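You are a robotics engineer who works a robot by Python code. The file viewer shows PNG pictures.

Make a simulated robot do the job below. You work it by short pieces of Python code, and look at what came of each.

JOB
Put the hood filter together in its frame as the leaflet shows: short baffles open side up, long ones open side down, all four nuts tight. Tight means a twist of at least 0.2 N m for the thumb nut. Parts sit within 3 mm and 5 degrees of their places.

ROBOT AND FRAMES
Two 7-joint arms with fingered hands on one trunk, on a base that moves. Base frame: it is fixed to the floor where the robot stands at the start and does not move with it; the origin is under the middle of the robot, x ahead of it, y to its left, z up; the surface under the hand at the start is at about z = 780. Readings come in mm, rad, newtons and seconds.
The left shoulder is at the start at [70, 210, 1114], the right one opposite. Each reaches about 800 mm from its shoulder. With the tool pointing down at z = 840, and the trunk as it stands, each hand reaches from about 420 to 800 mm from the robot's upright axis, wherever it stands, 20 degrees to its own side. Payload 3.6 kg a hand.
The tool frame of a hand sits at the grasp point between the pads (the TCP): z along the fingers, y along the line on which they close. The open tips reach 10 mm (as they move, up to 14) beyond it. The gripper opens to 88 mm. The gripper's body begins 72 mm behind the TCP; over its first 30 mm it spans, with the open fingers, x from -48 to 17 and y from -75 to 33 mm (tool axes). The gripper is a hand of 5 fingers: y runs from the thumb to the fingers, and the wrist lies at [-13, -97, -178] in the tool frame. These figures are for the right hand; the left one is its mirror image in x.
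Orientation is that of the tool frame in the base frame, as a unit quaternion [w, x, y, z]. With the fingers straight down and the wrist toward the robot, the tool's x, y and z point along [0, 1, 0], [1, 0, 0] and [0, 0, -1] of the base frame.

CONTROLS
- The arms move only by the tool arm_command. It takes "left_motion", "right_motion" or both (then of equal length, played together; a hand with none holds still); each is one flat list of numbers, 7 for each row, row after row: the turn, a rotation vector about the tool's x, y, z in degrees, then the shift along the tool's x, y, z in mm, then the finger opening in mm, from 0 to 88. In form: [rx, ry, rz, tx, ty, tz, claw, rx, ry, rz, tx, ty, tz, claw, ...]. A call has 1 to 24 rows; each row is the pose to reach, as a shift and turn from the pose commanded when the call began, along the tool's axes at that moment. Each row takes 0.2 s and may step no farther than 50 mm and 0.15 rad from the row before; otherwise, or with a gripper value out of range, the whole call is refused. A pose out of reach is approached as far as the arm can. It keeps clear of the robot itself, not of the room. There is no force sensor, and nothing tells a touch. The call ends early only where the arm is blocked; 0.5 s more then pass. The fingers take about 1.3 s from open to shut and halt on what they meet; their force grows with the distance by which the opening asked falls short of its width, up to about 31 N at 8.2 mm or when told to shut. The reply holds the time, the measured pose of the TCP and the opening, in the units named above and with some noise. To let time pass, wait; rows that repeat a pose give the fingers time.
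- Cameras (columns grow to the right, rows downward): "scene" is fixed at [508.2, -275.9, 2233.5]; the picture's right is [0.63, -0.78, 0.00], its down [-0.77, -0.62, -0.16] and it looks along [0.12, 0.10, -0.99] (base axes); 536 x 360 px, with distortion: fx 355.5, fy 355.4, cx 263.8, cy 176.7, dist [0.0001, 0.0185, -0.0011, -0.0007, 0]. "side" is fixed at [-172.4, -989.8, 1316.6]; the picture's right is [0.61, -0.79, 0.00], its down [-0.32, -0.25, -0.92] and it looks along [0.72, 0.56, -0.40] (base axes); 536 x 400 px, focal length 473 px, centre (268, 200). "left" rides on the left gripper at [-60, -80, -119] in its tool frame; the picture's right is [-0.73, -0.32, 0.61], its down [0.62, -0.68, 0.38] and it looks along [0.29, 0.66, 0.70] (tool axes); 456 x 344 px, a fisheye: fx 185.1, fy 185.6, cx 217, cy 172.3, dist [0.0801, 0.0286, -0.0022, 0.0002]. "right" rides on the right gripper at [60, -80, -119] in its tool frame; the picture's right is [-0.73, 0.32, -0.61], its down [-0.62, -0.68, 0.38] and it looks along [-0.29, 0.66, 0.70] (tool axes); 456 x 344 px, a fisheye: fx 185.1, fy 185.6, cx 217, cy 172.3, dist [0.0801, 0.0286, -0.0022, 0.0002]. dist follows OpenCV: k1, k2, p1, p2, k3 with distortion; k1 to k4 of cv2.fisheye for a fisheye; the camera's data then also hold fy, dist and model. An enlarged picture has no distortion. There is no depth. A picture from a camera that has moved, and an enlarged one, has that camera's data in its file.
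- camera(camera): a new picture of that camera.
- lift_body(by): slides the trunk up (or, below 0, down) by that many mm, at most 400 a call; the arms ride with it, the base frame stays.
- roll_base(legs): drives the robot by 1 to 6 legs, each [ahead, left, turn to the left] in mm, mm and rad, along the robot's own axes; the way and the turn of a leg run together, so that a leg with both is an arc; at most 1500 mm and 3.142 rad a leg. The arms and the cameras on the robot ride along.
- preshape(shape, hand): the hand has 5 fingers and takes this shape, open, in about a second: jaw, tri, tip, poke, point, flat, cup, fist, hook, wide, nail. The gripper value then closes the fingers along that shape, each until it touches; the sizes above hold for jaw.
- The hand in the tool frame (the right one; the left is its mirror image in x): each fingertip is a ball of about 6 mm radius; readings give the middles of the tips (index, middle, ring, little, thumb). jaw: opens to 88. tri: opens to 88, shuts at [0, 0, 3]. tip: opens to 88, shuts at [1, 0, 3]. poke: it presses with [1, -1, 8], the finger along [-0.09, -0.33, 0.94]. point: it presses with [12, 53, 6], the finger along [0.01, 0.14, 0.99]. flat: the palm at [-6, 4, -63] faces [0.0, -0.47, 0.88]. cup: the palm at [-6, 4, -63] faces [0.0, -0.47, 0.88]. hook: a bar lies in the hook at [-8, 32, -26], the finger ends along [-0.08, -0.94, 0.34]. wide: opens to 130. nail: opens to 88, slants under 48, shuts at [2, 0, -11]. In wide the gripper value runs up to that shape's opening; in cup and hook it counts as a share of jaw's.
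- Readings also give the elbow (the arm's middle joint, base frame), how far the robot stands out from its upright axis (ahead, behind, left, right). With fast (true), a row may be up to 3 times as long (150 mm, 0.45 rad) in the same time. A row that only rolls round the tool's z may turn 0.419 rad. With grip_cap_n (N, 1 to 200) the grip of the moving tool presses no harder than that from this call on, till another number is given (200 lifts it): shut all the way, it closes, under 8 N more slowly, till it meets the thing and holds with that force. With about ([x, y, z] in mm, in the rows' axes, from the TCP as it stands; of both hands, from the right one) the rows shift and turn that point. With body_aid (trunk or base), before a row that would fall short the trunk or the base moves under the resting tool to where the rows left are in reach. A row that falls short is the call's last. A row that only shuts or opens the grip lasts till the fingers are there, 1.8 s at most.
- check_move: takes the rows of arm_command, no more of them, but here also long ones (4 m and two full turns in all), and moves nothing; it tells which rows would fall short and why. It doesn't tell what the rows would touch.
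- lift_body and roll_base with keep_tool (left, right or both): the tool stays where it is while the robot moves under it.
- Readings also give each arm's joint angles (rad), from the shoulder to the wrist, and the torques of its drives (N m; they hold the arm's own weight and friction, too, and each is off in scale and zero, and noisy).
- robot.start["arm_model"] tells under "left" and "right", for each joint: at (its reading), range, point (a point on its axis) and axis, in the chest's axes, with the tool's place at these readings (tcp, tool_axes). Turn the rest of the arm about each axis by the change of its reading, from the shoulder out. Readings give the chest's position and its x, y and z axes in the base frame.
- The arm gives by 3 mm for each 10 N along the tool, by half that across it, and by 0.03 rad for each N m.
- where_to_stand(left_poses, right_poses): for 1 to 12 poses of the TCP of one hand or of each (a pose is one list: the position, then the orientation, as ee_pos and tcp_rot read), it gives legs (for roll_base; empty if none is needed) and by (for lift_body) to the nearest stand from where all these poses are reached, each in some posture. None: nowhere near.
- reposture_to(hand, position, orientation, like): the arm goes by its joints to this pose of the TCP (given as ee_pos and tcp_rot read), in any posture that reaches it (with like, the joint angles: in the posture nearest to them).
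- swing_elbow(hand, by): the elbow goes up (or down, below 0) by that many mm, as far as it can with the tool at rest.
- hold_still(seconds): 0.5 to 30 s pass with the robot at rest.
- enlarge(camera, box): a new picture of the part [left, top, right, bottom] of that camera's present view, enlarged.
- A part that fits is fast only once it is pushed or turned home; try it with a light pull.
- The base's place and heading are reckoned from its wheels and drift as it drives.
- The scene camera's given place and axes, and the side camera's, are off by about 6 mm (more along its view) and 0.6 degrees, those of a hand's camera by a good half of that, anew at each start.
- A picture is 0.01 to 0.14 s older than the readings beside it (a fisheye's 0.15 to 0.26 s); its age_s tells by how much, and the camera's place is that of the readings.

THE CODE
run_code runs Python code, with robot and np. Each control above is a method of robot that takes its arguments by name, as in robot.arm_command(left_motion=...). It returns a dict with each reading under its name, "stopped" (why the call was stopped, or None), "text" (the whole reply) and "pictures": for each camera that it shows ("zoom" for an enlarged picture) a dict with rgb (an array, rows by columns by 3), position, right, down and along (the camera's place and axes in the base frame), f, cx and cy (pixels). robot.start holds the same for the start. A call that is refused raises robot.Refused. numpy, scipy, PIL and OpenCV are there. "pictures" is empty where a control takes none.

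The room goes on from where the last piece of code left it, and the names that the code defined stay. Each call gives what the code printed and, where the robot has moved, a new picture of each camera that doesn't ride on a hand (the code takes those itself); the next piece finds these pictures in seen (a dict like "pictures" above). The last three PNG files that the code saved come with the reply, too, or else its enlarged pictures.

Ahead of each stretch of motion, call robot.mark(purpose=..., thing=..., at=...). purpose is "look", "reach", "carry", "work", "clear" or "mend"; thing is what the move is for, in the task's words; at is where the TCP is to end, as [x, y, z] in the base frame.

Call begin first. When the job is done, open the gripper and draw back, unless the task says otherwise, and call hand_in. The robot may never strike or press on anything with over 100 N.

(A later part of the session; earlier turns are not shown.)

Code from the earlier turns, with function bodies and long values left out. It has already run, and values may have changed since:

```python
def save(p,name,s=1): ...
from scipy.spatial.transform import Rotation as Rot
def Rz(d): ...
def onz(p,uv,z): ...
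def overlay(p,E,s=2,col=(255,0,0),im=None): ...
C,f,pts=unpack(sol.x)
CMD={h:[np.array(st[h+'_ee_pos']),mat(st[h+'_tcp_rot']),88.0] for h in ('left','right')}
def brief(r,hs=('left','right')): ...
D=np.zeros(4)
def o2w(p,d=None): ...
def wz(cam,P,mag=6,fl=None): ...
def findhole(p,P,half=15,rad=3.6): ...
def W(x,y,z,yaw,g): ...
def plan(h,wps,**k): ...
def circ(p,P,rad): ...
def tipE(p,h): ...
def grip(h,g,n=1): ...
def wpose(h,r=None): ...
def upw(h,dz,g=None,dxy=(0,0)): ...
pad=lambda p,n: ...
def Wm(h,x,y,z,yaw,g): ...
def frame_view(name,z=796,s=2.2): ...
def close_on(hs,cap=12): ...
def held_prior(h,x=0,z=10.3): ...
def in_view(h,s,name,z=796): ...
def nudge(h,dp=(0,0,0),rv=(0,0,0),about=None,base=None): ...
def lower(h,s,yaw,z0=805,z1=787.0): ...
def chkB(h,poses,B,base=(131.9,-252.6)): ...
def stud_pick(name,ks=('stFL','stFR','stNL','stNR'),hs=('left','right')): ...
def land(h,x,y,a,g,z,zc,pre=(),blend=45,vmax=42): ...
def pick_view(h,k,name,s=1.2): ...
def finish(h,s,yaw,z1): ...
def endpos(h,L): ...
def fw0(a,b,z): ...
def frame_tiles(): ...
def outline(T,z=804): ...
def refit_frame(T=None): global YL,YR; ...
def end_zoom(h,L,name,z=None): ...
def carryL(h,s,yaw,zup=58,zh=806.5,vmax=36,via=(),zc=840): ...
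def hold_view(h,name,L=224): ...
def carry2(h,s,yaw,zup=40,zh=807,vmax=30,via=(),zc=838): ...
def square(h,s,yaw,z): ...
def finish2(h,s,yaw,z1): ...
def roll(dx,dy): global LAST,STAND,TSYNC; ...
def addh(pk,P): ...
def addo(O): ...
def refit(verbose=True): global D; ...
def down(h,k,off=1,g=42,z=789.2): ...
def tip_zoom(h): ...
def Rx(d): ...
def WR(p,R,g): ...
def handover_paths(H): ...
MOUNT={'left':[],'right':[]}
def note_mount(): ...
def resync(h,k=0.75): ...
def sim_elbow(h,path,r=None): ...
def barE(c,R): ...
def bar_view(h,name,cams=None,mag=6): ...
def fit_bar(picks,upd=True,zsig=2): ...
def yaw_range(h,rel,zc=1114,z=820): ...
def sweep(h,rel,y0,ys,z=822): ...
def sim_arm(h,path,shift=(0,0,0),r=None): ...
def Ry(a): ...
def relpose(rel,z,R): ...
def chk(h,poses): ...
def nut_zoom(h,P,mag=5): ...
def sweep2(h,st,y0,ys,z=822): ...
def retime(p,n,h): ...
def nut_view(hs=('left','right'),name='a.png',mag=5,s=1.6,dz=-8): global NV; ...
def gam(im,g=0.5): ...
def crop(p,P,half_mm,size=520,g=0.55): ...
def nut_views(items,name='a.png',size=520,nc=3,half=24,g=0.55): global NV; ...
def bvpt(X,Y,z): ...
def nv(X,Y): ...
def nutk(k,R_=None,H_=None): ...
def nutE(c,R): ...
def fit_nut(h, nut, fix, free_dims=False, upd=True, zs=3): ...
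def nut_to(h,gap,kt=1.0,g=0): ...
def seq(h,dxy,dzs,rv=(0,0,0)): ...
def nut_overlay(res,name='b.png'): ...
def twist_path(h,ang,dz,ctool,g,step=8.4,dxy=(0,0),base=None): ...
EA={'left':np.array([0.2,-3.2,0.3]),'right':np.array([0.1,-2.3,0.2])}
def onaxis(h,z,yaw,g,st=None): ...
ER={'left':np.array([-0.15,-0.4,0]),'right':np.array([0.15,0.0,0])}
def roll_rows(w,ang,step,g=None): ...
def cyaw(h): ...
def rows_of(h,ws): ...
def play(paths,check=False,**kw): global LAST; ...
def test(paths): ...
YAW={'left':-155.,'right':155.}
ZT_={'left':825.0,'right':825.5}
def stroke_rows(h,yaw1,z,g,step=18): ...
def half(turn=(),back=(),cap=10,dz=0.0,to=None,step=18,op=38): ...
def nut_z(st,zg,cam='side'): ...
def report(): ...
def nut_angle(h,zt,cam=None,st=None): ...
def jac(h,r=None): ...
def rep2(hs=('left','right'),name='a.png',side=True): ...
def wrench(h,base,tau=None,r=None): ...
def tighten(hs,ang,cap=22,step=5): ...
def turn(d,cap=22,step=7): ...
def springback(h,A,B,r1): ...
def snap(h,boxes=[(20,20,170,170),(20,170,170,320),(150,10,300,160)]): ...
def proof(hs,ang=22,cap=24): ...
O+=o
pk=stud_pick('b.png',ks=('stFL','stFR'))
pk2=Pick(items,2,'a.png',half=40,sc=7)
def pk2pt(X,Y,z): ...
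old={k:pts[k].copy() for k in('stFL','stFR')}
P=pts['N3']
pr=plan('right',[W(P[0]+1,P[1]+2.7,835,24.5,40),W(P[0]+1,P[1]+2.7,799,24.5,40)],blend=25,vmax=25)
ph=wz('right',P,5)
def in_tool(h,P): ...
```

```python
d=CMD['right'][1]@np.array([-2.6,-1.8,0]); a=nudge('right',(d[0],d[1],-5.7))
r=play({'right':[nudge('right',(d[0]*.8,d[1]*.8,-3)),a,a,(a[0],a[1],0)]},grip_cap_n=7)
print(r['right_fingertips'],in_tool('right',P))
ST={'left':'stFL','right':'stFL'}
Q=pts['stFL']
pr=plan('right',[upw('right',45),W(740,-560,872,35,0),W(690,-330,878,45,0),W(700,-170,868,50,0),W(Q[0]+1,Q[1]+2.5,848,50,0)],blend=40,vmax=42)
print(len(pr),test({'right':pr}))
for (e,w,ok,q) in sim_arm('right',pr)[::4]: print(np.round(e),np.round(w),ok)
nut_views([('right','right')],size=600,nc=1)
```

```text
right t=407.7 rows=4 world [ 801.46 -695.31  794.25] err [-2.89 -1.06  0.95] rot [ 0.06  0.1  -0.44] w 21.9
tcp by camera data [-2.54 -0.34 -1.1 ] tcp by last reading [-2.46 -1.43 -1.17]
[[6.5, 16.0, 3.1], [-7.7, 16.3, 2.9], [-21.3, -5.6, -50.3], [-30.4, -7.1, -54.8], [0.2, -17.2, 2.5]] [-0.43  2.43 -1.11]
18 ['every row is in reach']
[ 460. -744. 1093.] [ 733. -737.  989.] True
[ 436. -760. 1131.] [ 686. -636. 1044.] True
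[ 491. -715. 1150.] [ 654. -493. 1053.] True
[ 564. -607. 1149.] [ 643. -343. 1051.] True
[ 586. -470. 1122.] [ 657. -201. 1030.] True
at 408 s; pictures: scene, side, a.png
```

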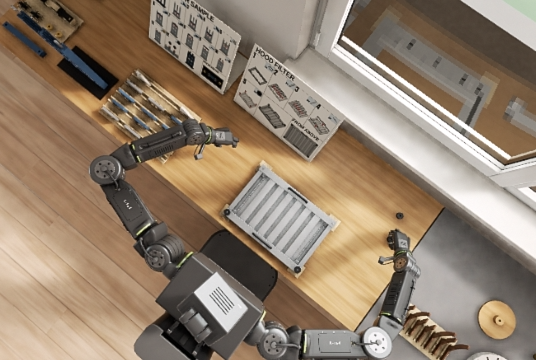

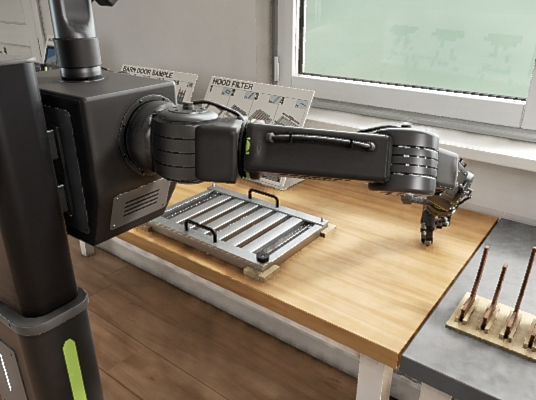

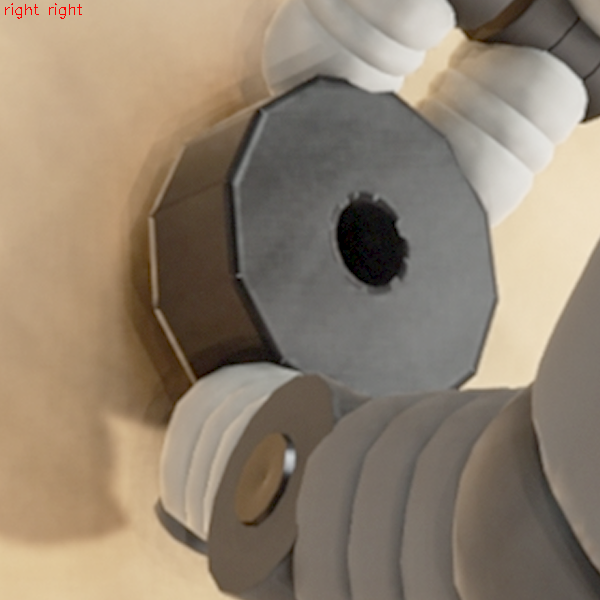

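```python
robot.mark(purpose='carry',thing='third thumb nut to the far left stud',at=[706,-116,825])
r=play({'right':pr}); brief(r,['right']); print(r['right_fingertips'])
nut_views([('right','right'),('left','right'),('side','right'),('scene','right')],size=700,nc=2,half=27)
```

```text
right t=412.7 rows=18 world [ 707.4  -115.36  848.35] err [ 0.38 -2.2   0.35] rot [-0.32  0.12 -0.36] w 20.0
t 412.7 stopped None base [201.6, -290.8, 0.031] chest [206.6, -285.9, 1109.7]
  right [709.9, -106.6, 847.7] ypr [50.48  0.32 -0.12] w 20.0 q [1.635, -0.007, -1.92, 1.41, 1.213, -0.724, 0.817] elb [584.7, -458.1, 1119.8]
[[7.2, 15.6, 4.4], [-7.7, 16.3, 2.9], [-21.1, -3.4, -53.3], [-30.9, -5.0, -59.2], [1.0, -17.0, 3.1]]
at 413 s; pictures: scene, side, a.png
```

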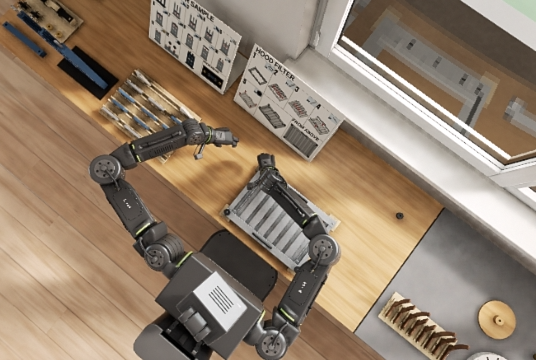

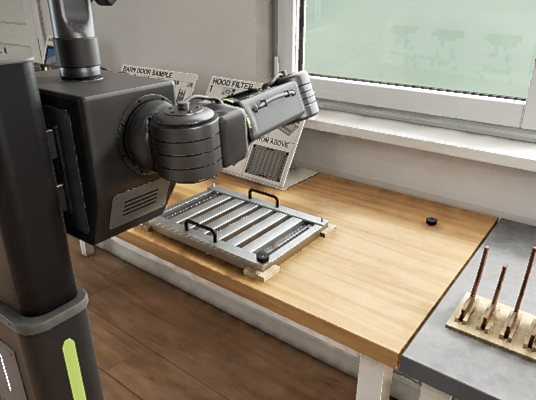

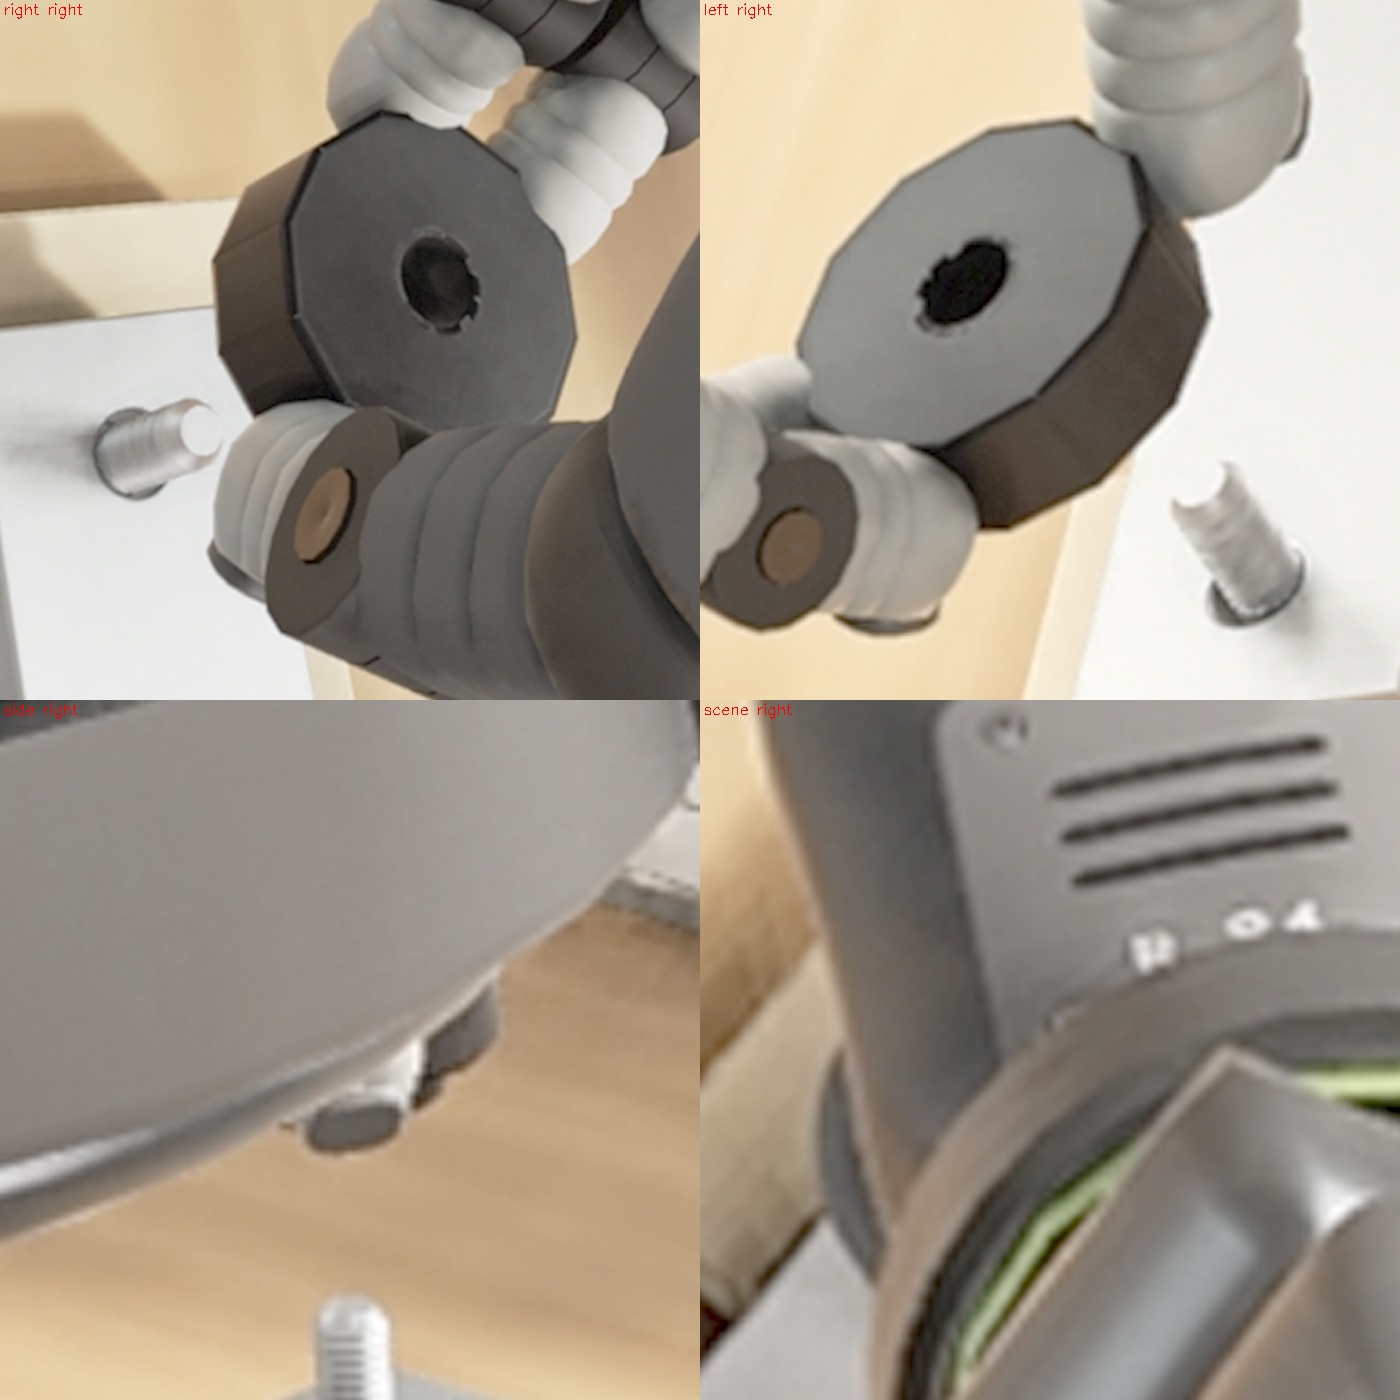

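```python
cR=fit_nut('right',[(440,281,'h'),(293,318,(0,0)),(284,222,(1,0)),(316,148,(2,0)),(382,111,(3,0)),(462,124,(4,0)),(567,250,(6,0)),(578,338,(7,0)),(219,357,(0,1)),(213,260,(1,1)),(246,186,(2,1)),
 (964,285,'h'),(797,347,(0,0)),(830,260,(1,0)),(900,182,(2,0)),(990,130,(3,0)),(1078,118,(4,0)),(1146,230,(6,0)),(1112,317,(7,0)),(1038,399,(8,0)),(1211,312,(6,1)),(1176,402,(7,1)),(1101,480,(8,1)),(1005,529,(9,1))],
 [(200,428,'stFL'),(134,453,'hFL'),(1200,484,'stFL'),(1256,585,'hFL')])
```

```text
right res [0.1 0.1 0.  0.2 0.1 0.6 0.1 0.1 0.2 0.1 0.2 0.1 0.2 0.1 0.1 0.  0.2 0.3 0.1 0.1 0.2 0.1 0.1 0.2 0.2 0.3 0.2 0.4] dims [13.39  9.81]
  top [ 709.22 -111.08  850.39] sd [0.2  0.16 0.34] tilt(deg, rotvec xy) [-2.1  -0.04] sd [0.4  0.36] yaw -174.1 
  bottom - stud top [ 3.17  4.07 15.7 ] cam {'left': array([-0.6,  2.5,  0.4]), 'right': array([-0.5, -1. ,  1.3])}
  in tool [ 1.38  4.42 -2.07] axis [ 0.02  0.02 -1.  ]
at 413 s; pictures: none, as the robot has not moved
```

```python
pr=plan('right',[nut_to('right',3,1.0)],vmax=7)
r=play({'right':pr})
nut_views([('right','right'),('left','right'),('side','right')],size=520,nc=3,half=27)
nut_views([('right','right'),('left','right')],size=780,nc=2,half=27,name='b.png')
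```

```text
right t=414.3 rows=4 world [ 705.35 -118.83  835.25] err [ 1.48 -1.16  0.1 ] rot [-0.21  0.15 -0.36] w 18.5
at 414 s; pictures: scene, side, a.png, b.png
```

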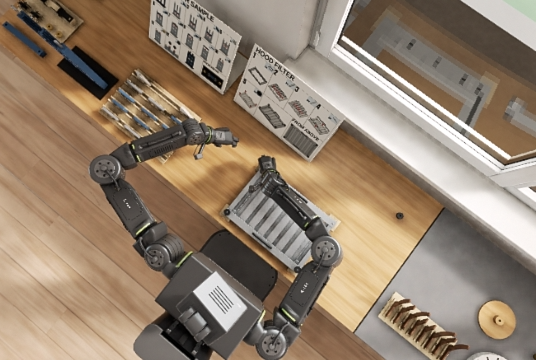

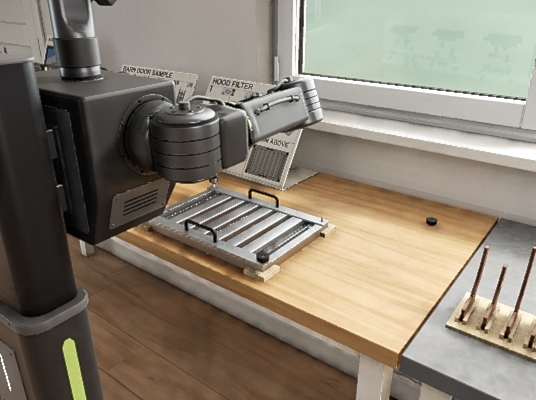

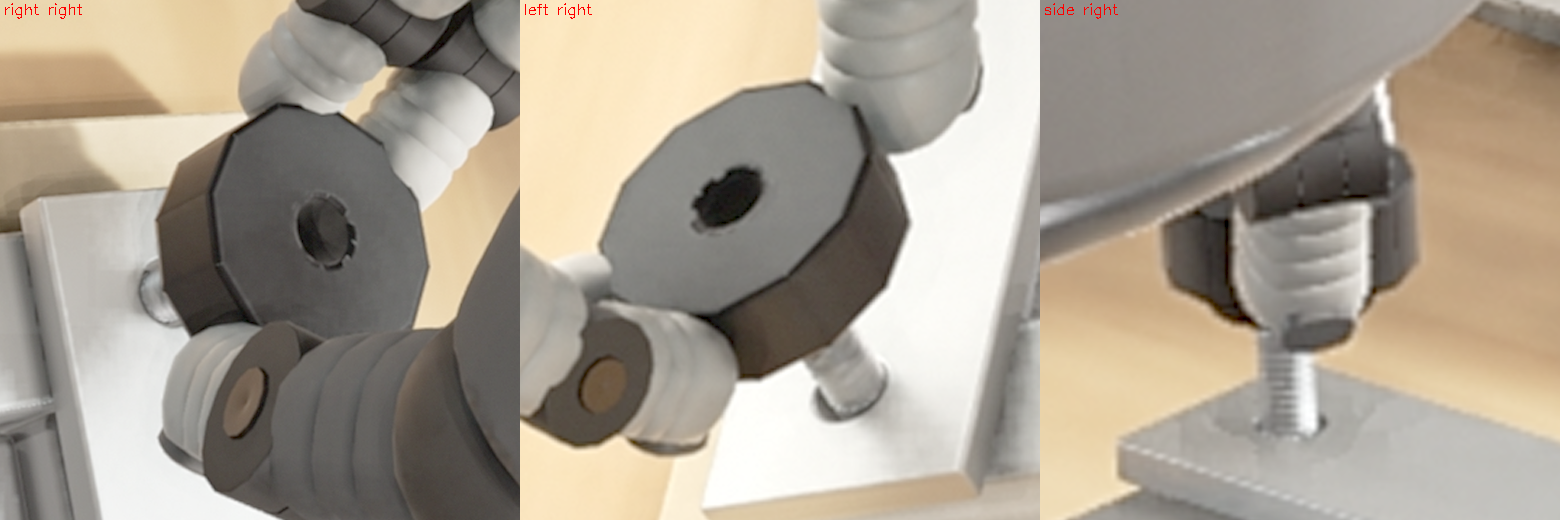

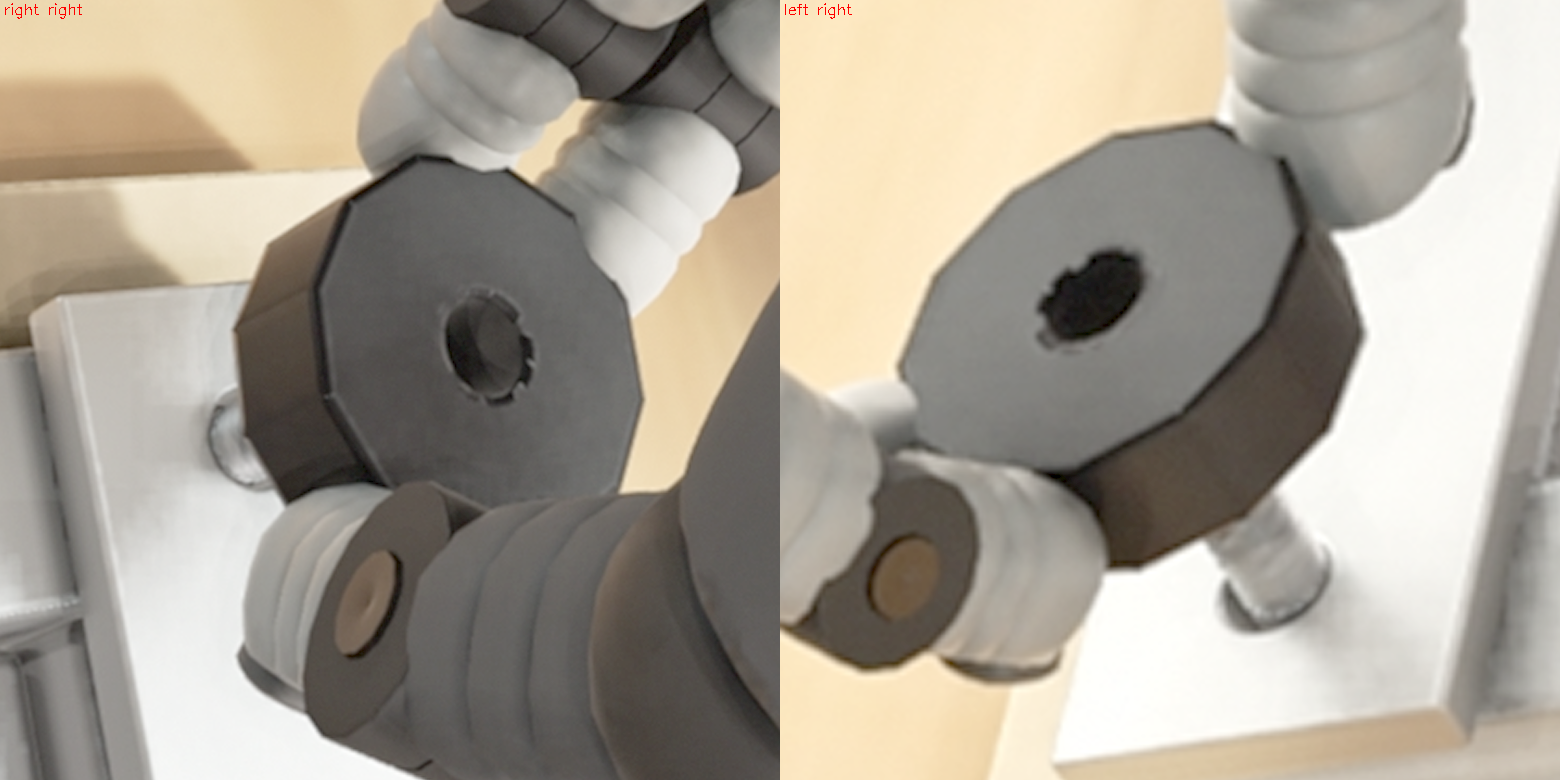

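```python
cR=fit_nut('right',[(488,346,'h'),(325,397,(0,0)),(312,288,(1,0)),(346,201,(2,0)),(418,154,(3,0)),(508,166,(4,0)),(626,300,(6,0)),(644,399,(7,0)),(244,437,(0,1)),(234,330,(1,1)),(269,244,(2,1)),
 (1092,297,'h'),(898,370,(0,0)),(935,277,(1,0)),(1015,192,(2,0)),(1116,133,(3,0)),(1215,119,(4,0)),(1303,233,(6,0)),(1266,328,(7,0)),(1183,417,(8,0)),(1365,332,(6,1)),(1328,430,(7,1)),(1140,570,(9,1))],
 [(253,439,'hFL'),(62,297,'kFLn'),(1273,583,'hFL'),(1055,765,'kFLf'),(1443,708,'kFLn')])
```

```text
right res [0.  0.  0.1 0.1 0.1 0.7 0.2 0.2 0.1 0.1 0.1 0.1 0.2 0.  0.1 0.1 0.1 0.2 0.1 0.1 0.1 0.1 0.1 0.1 0.3 0.3 0.2 0.1] dims [13.38  9.87]
  top [ 706.77 -116.48  836.59] sd [0.16 0.14 0.24] tilt(deg, rotvec xy) [ 0.52 -0.76] sd [0.4  0.35] yaw -171.9 
  bottom - stud top [ 0.89 -0.7   1.89] cam {'left': array([-0.5,  2.6,  0.3]), 'right': array([-0.8, -1.4,  1.6])}
  in tool [ 0.47  2.74 -1.27] axis [ 0.03  0.01 -1.  ]
at 414 s; pictures: none, as the robot has not moved
```

```python
w=nudge('right',(-0.9,0.7,0)); ct=[0.5,1.8,5]
pr=[w,w]+twist_path('right',-36,-9,ct,0,step=4,base=w)
r=play({'right':pr}); print(r['right_fingertips'],r['right_joint torques'])
nut_views([('right','right'),('left','right')],size=780,nc=2,half=27,name='b.png')
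```

```text
right t=417.2 rows=12 world [ 703.08 -117.1   826.35] err [ 1.05 -0.96  0.2 ] rot [ 0.17 -0.1  -0.37] w 21.1
[[8.1, 16.4, 2.4], [-6.7, 16.8, 3.5], [-20.1, -4.3, -55.1], [-31.4, -4.3, -60.3], [-0.6, -16.1, 2.3]] [11.38, -2.4, 5.53, 1.87, 0.13, 0.04, 0.01]
at 417 s; pictures: scene, side, b.png
```

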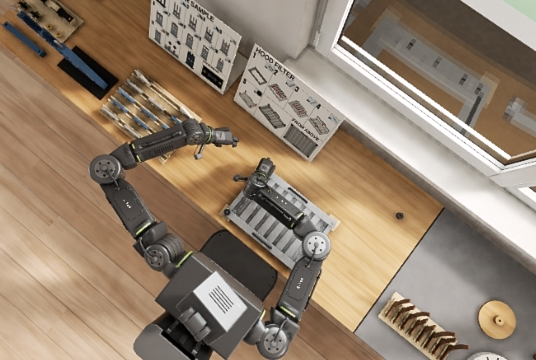

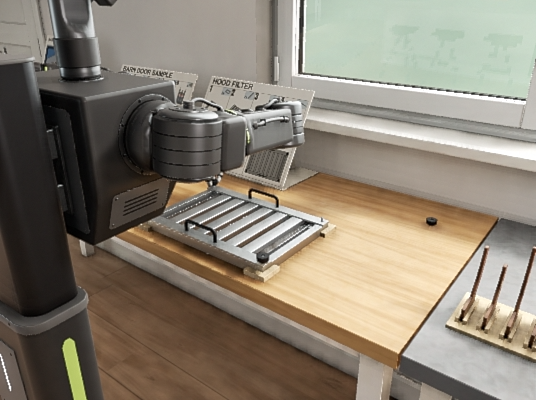

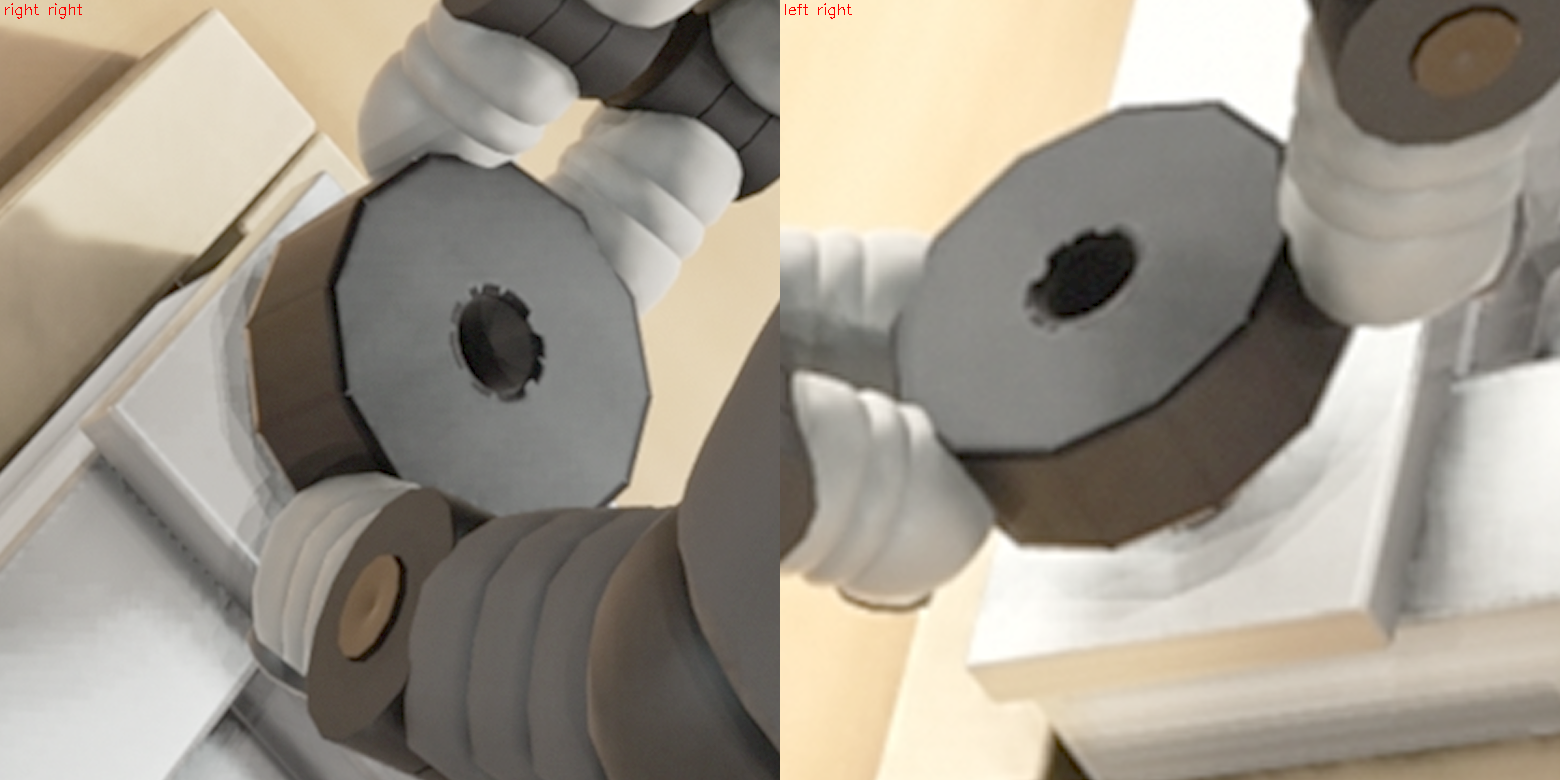

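```python
robot.mark(purpose='reach',thing='last thumb nut (right hand); nut on the far left stud (left hand)',at=[906,-667,794])
r=play({'right':grip('right',40)})
P=pts['N2']; ST={'left':'stFL','right':'stFR'}
pr=plan('right',[upw('right',48),W(740,-330,880,10,40),W(860,-610,865,-13,40),W(P[0]+1,P[1]+1.5,832,-13,40),W(P[0]+1,P[1]+1.5,799,-13,40)],blend=40,vmax=42)
EA['left']=np.array([0.0,-2.0,0.3])
pl=plan('left',[W(690,10,895,0,40),W(703,-90,872,70,40),onaxis('left',852,95,40),onaxis('left',825.5,95,40)],blend=25,wmax=0.14)
n=max(len(pl),len(pr)); print(len(pl),len(pr))
print(test({'left':pl,'right':pr}))
pl_=pl+[pl[-1]]*(n-len(pl)); pr_=pr+[pr[-1]]*(n-len(pr))
print([int(np.linalg.norm(a[0]-b[0])) for a,b in zip(pl_,pr_)])
for (e,w,ok,q) in sim_arm('left',pl)[::4]: print(np.round(e),np.round(w),ok,np.round(q,1))
```

```text
right t=418.9 rows=1 world [ 701.77 -117.38  826.55] err [-0.25 -1.26  0.4 ] rot [-0.17  0.02 -0.3 ] w 40.0
20 18
['every row is in reach']
[165, 163, 196, 232, 268, 303, 335, 364, 394, 423, 453, 482, 512, 542, 568, 595, 599, 592, 588, 587]
[ 346.  224. 1133.] [ 613.  119. 1077.] True [ 2.   1.4 -2.2  1.9  1.8 -0.8 -0.3]
[ 362.  218. 1143.] [ 594.   55. 1074.] True [ 2.1  1.3 -2.3  2.1  1.1 -0.8  0.8]
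[ 431.  183. 1162.] [ 600.  -35. 1065.] True [ 2.   1.  -2.2  2.1  0.9 -1.2  1.6]
[ 509.   94. 1203.] [ 633. -126. 1055.] True [ 2.   0.6 -2.3  2.   1.2 -1.4  2.3]
[ 547.   -7. 1220.] [ 686. -190. 1038.] True [ 2.   0.2 -2.4  1.7  1.7 -1.4  2.7]
at 419 s; pictures: scene, side
```

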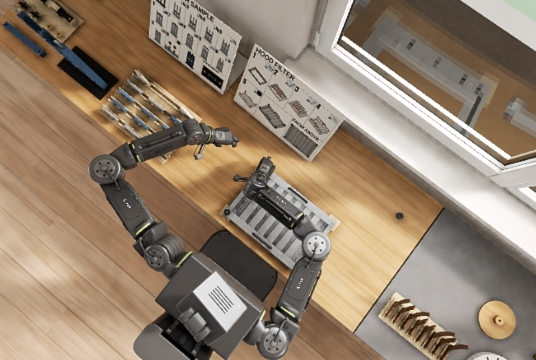

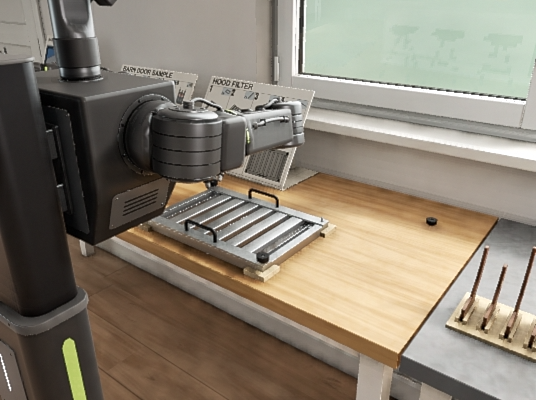

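```python
r=play({'left':pl,'right':pr}); brief(r); YAW['left']=95
print('right',in_tool('right',P))
print('left',in_tool('left',np.r_[pts['stFL'][:2],826.8]))
nut_views([('left','left'),('right','right'),('side','left')],size=520,nc=3,half=30)
```

```text
left t=424.2 rows=20 world [ 704.92 -114.32  825.35] err [-1.16 -0.68  0.15] rot [ 0.2  -0.5  -0.12] w 38.6
right t=424.2 rows=20 world [ 904.39 -666.92  800.35] err [-2.91 -1.66  1.35] rot [ 0.02  0.16 -0.18] w 39.9
t 424.2 stopped None base [201.6, -290.8, 0.031] chest [207.2, -289.3, 1110.1]
  left [707.4, -105.6, 824.7] ypr [95.73 -0.34 -0.13] w 38.6 q [1.932, 0.161, -2.478, 1.562, 1.792, -1.395, 2.798] elb [558.1, -38.1, 1195.6]
  right [915.0, -655.2, 799.7] ypr [-12.34   0.16  -0.02] w 39.9 q [1.428, 0.682, -1.81, 0.813, 1.363, -0.674, 0.581] elb [536.6, -664.4, 1065.5]
tcp by camera data [-1.33  0.15  5.21] tcp by last reading [-1.93 -0.11  4.93]
right [-1.52 -2.56  5.21]
tcp by camera data [-1.71  3.14 -1.18] tcp by last reading [-1.14  1.33 -1.45]
left [-0.34 -2.74 -1.19]
at 424 s; pictures: scene, side, a.png
```

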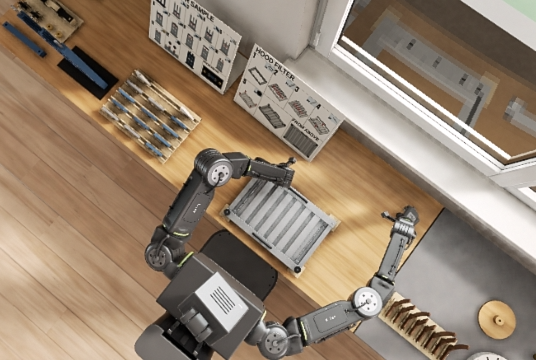

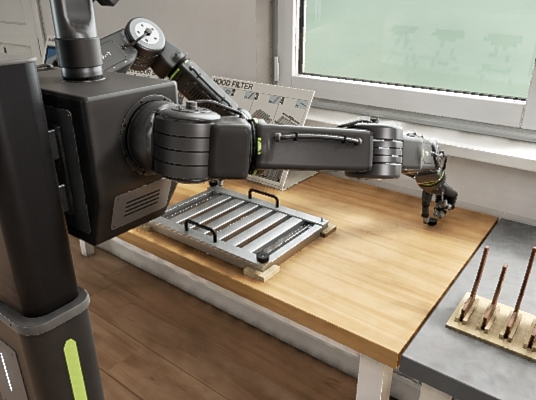

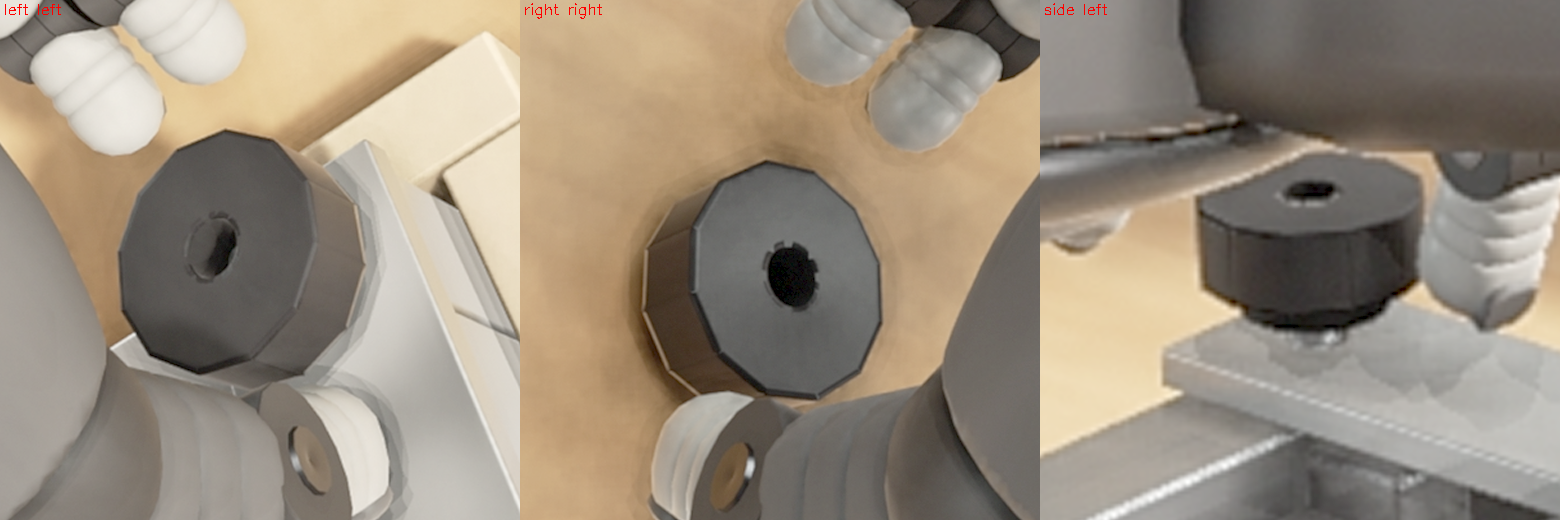

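```python
z0,e0,im0=nut_z('stFL',826.8); print('left nut top',z0,e0)
EA['left']=np.array([-1.0,0.0,0.3]); ER['left']=np.array([0,-0.4,0]); ZT_['left']=825.2
d=CMD['right'][1]@np.array([-1.5,-1.2,0]); a=nudge('right',(d[0],d[1],-6.6)); b=onaxis('left',825.2,95,40)
r=play({'right':[nudge('right',(d[0]*.8,d[1]*.8,-3.5)),a,a,(a[0],a[1],0)],'left':[b,b,b,(b[0],b[1],0)]},grip_cap_n=7)
print(r['right_fingertips'],in_tool('right',P))
YH={'left':95,'right':145}; YLo={'left':-145,'right':-95}
Q=pts['stFR']
pr=plan('right',[upw('right',42),W(820,-580,862,60,0),W(730,-490,858,130,0),W(Q[0]+1,Q[1]+1.5,848,145,0)],blend=35,vmax=42,wmax=0.14)
pl=stroke_rows('left',-145,825.0,0,step=15)[1:]
print(len(pl),len(pr),test({'left':pl,'right':pr}))
for (e,w,ok,q) in sim_arm('right',pr)[::5]: print(np.round(e),np.round(w),ok,np.round(q,1))
```

```text
left nut top 826.36 0.11
right t=426.3 rows=4 world [ 903.66 -669.11  793.55] err [-2.12 -2.64  1.15] rot [ 0.02  0.16 -0.18] w 18.5
left t=426.3 rows=4 world [ 705.89 -116.44  824.95] err [-1.16 -0.78  0.05] rot [ 0.01 -0.63 -0.11] w 20.2
tcp by camera data [-2.93 -1.37 -1.14] tcp by last reading [-2.67 -2.3  -1.87]
[[7.8, 14.4, 4.6], [-6.6, 15.3, 4.5], [-20.9, -5.5, -49.5], [-30.8, -7.6, -53.7], [0.4, -17.8, 1.8]] [-0.93 -0.84 -1.13]
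18 23 ['every row is in reach']
[ 538. -662. 1070.] [ 819. -647.  988.] True [ 1.4  0.7 -1.8  0.8  1.4 -0.7  0.6]
[ 507. -705. 1081.] [ 791. -663. 1024.] True [ 1.5  0.9 -1.7  1.1  1.7 -0.7 -0.2]
[ 505. -705. 1072.] [ 793. -661. 1039.] True [ 1.4  0.9 -1.5  1.1  2.  -1.  -1. ]
[ 524. -682. 1066.] [ 807. -615. 1037.] True [ 1.4  0.8 -1.5  1.1  2.1 -1.4 -1.5]
[ 558. -628. 1145.] [ 808. -528. 1031.] True [ 1.8  0.5 -2.3  1.1  2.6 -1.4 -2.1]
at 426 s; pictures: scene, side, 1834_zoom.png, 1839_zoom.png
```

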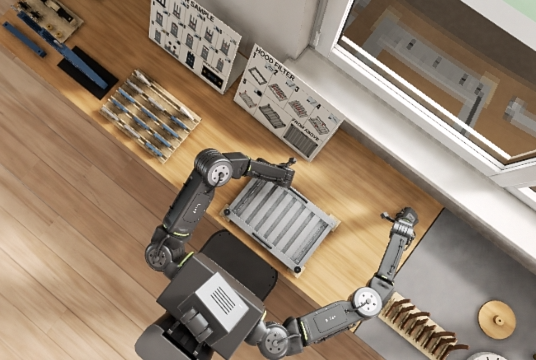

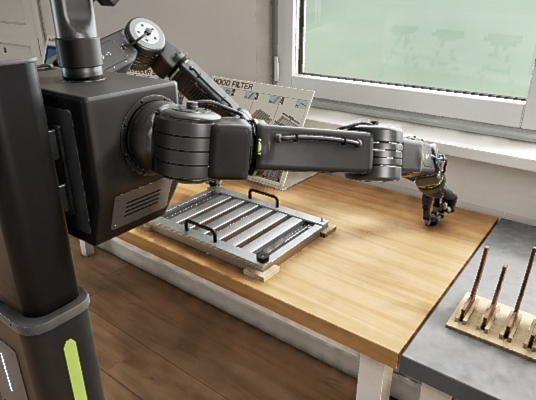

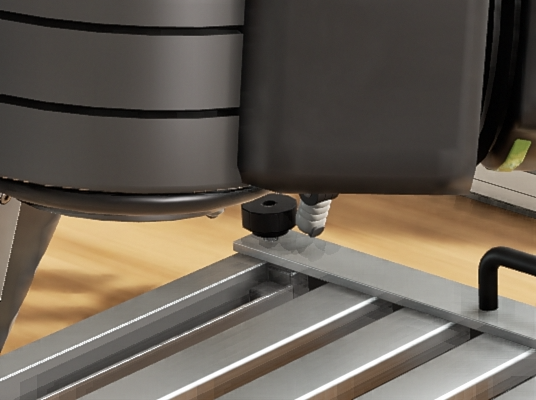

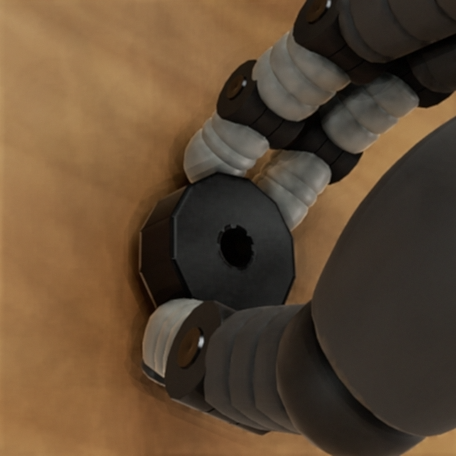

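```python
robot.mark(purpose='carry',thing='last thumb nut to the far right stud (left hand turns its nut down)',at=[707,-472,825])
r=play({'left':pl,'right':pr}); YAW['left']=-145; brief(r); print(r['right_fingertips'],r['left_fingertips'])
nut_views([('right','right'),('side','right'),('scene','right'),('left','left')],size=700,nc=2,half=27)
```

```text
left t=431.9 rows=23 world [ 706.18 -116.84  825.25] err [-0.86 -1.18  0.55] rot [-0.21 -0.81  0.  ] w 19.6
right t=431.9 rows=23 world [ 706.45 -471.78  850.15] err [-1.57 -1.6   2.15] rot [ 0.    0.   -0.31] w 20.4
t 431.9 stopped None base [201.6, -290.8, 0.031] chest [205.2, -289.1, 1108.4]
  left [708.7, -108.1, 824.6] ypr [-144.15    0.21    0.41] w 19.6 q [1.735, 0.431, -2.3, 1.14, 2.613, -1.398, -2.224] elb [550.6, 42.9, 1137.2]
  right [714.2, -463.0, 849.5] ypr [145.54   0.     0.  ] w 20.4 q [1.826, 0.494, -2.361, 1.216, 2.655, -1.4, -2.213] elb [558.3, -619.9, 1158.4]
[[6.5, 13.2, 2.8], [-6.6, 15.3, 4.5], [-22.5, -3.7, -54.8], [-31.1, -5.2, -58.8], [0.4, -17.8, 1.8]] [[-7.1, 16.0, 2.4], [7.5, 15.7, 4.0], [22.4, -2.8, -54.6], [31.8, -5.8, -59.5], [-0.1, -15.8, 1.8]]
at 432 s; pictures: scene, side, a.png
```

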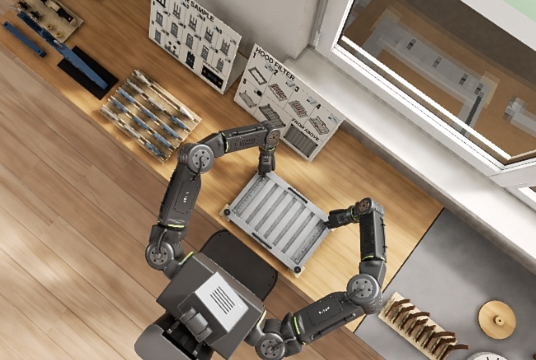

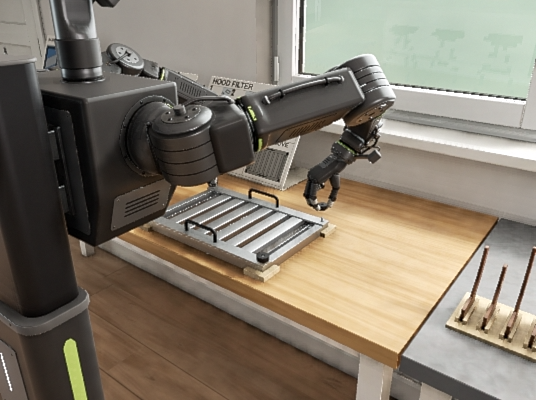

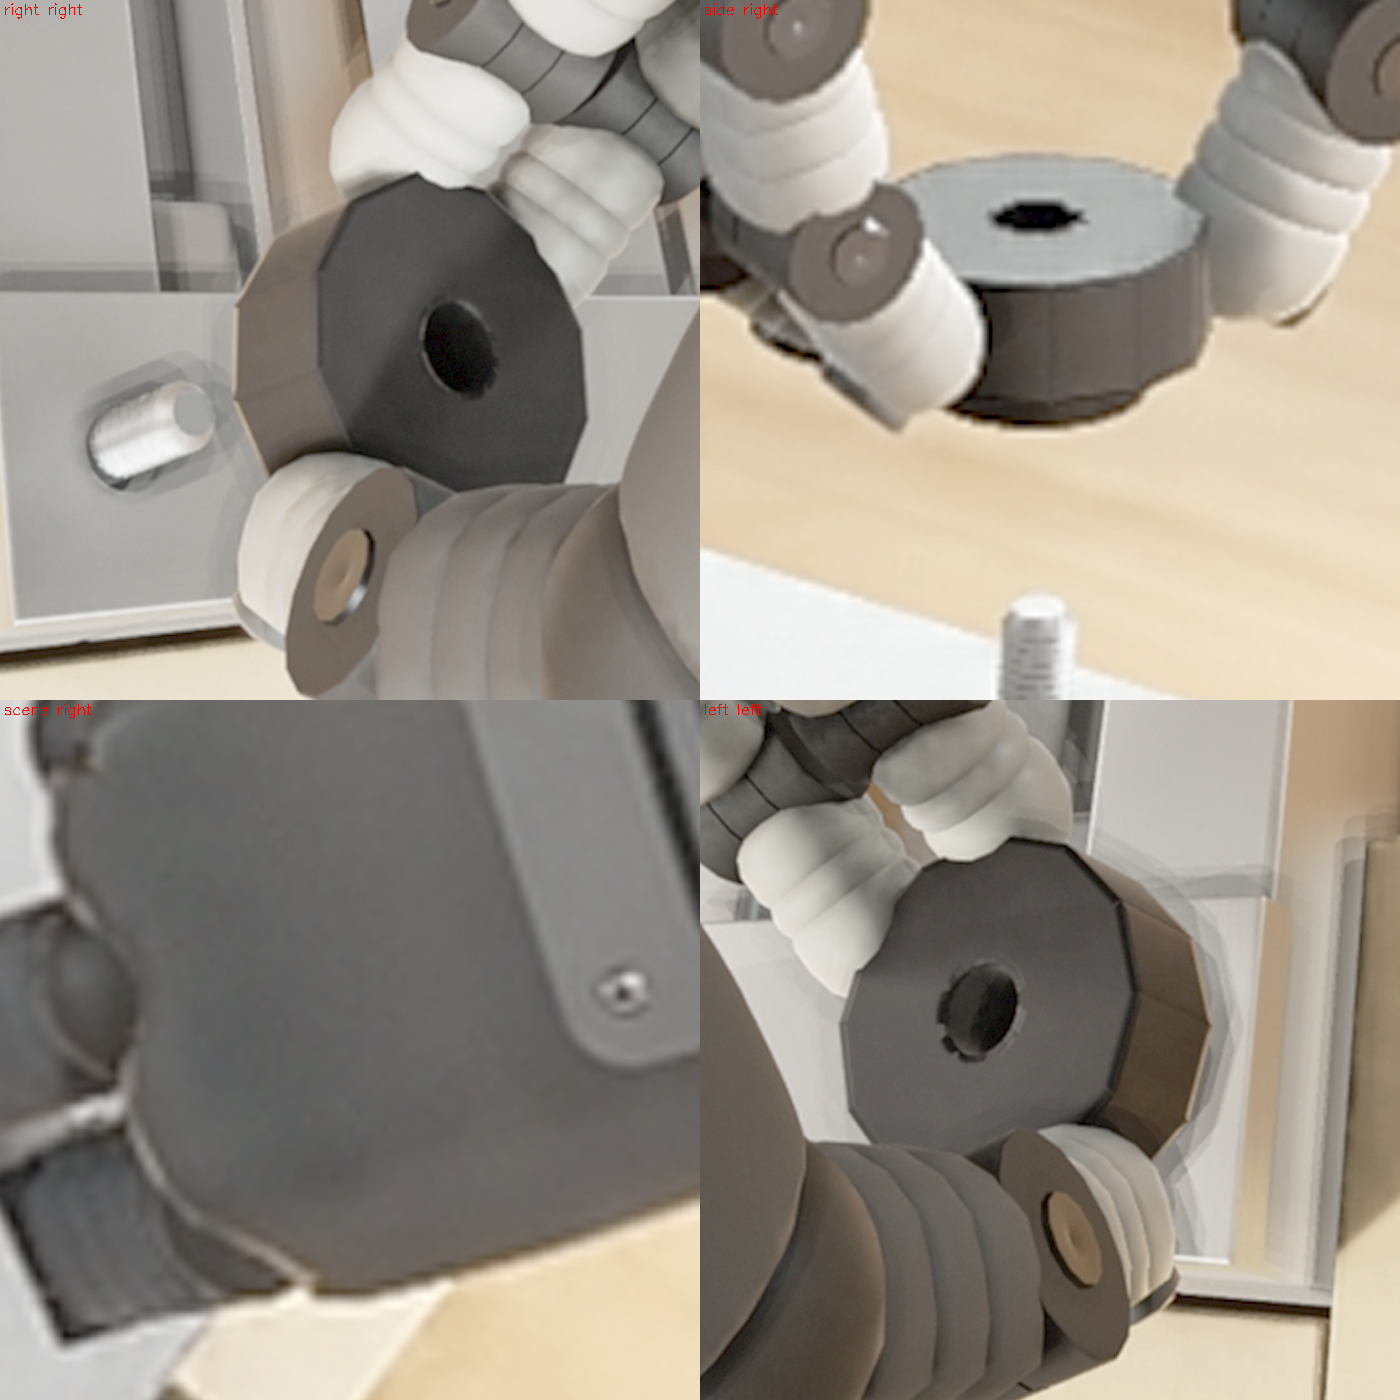

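```python
cR=fit_nut('right',[(461,349,'h'),(319,370,(0,0)),(317,275,(1,0)),(347,205,(2,0)),(418,173,(3,0)),(581,328,(6,0)),(587,418,(7,0)),(234,401,(0,1)),(236,303,(1,1)),(273,238,(2,1)),
 (1038,215,'h'),(1195,248,(3,0)),(1136,277,(4,0)),(1052,289,(5,0)),(1197,358,(3,1)),(1138,387,(4,1)),(1054,397,(5,1))],
 [(193,411,'stFR'),(126,448,'hFR'),(15,624,'kFRf'),(1040,605,'stFR')])
```

```text
right res [0.1 0.1 0.1 0.5 0.3 0.1 0.  0.3 0.3 0.2 0.1 0.2 0.3 0.2 0.2 0.1 0.3 0.3 0.4 0.3 0.2] dims [13.38  9.7 ]
  top [ 709.29 -468.53  852.3 ] sd [0.17 0.23 0.23] tilt(deg, rotvec xy) [-3.54 -0.15] sd [0.45 0.58] yaw -83.4 
  bottom - stud top [ 2.28  2.33 17.62] cam {'right': array([ 0.5,  0.2, -0.4]), 'side': array([ 0.1,  0.2, -0.2])}
  in tool [-4.3  -0.44 -2.15] axis [-0.05  0.04 -1.  ]
at 432 s; pictures: none, as the robot has not moved
```

```python
pr=plan('right',[nut_to('right',3,1.0)],vmax=8)
r=play({'right':pr})
nut_views([('right','right'),('side','right')],size=780,nc=2,half=29,name='b.png')
```

```text
right t=433.1 rows=4 world [ 704.81 -474.16  834.95] err [-0.96 -0.93  1.74] rot [-0.26  0.05 -0.51] w 20.4
at 433 s; pictures: scene, side, b.png
```

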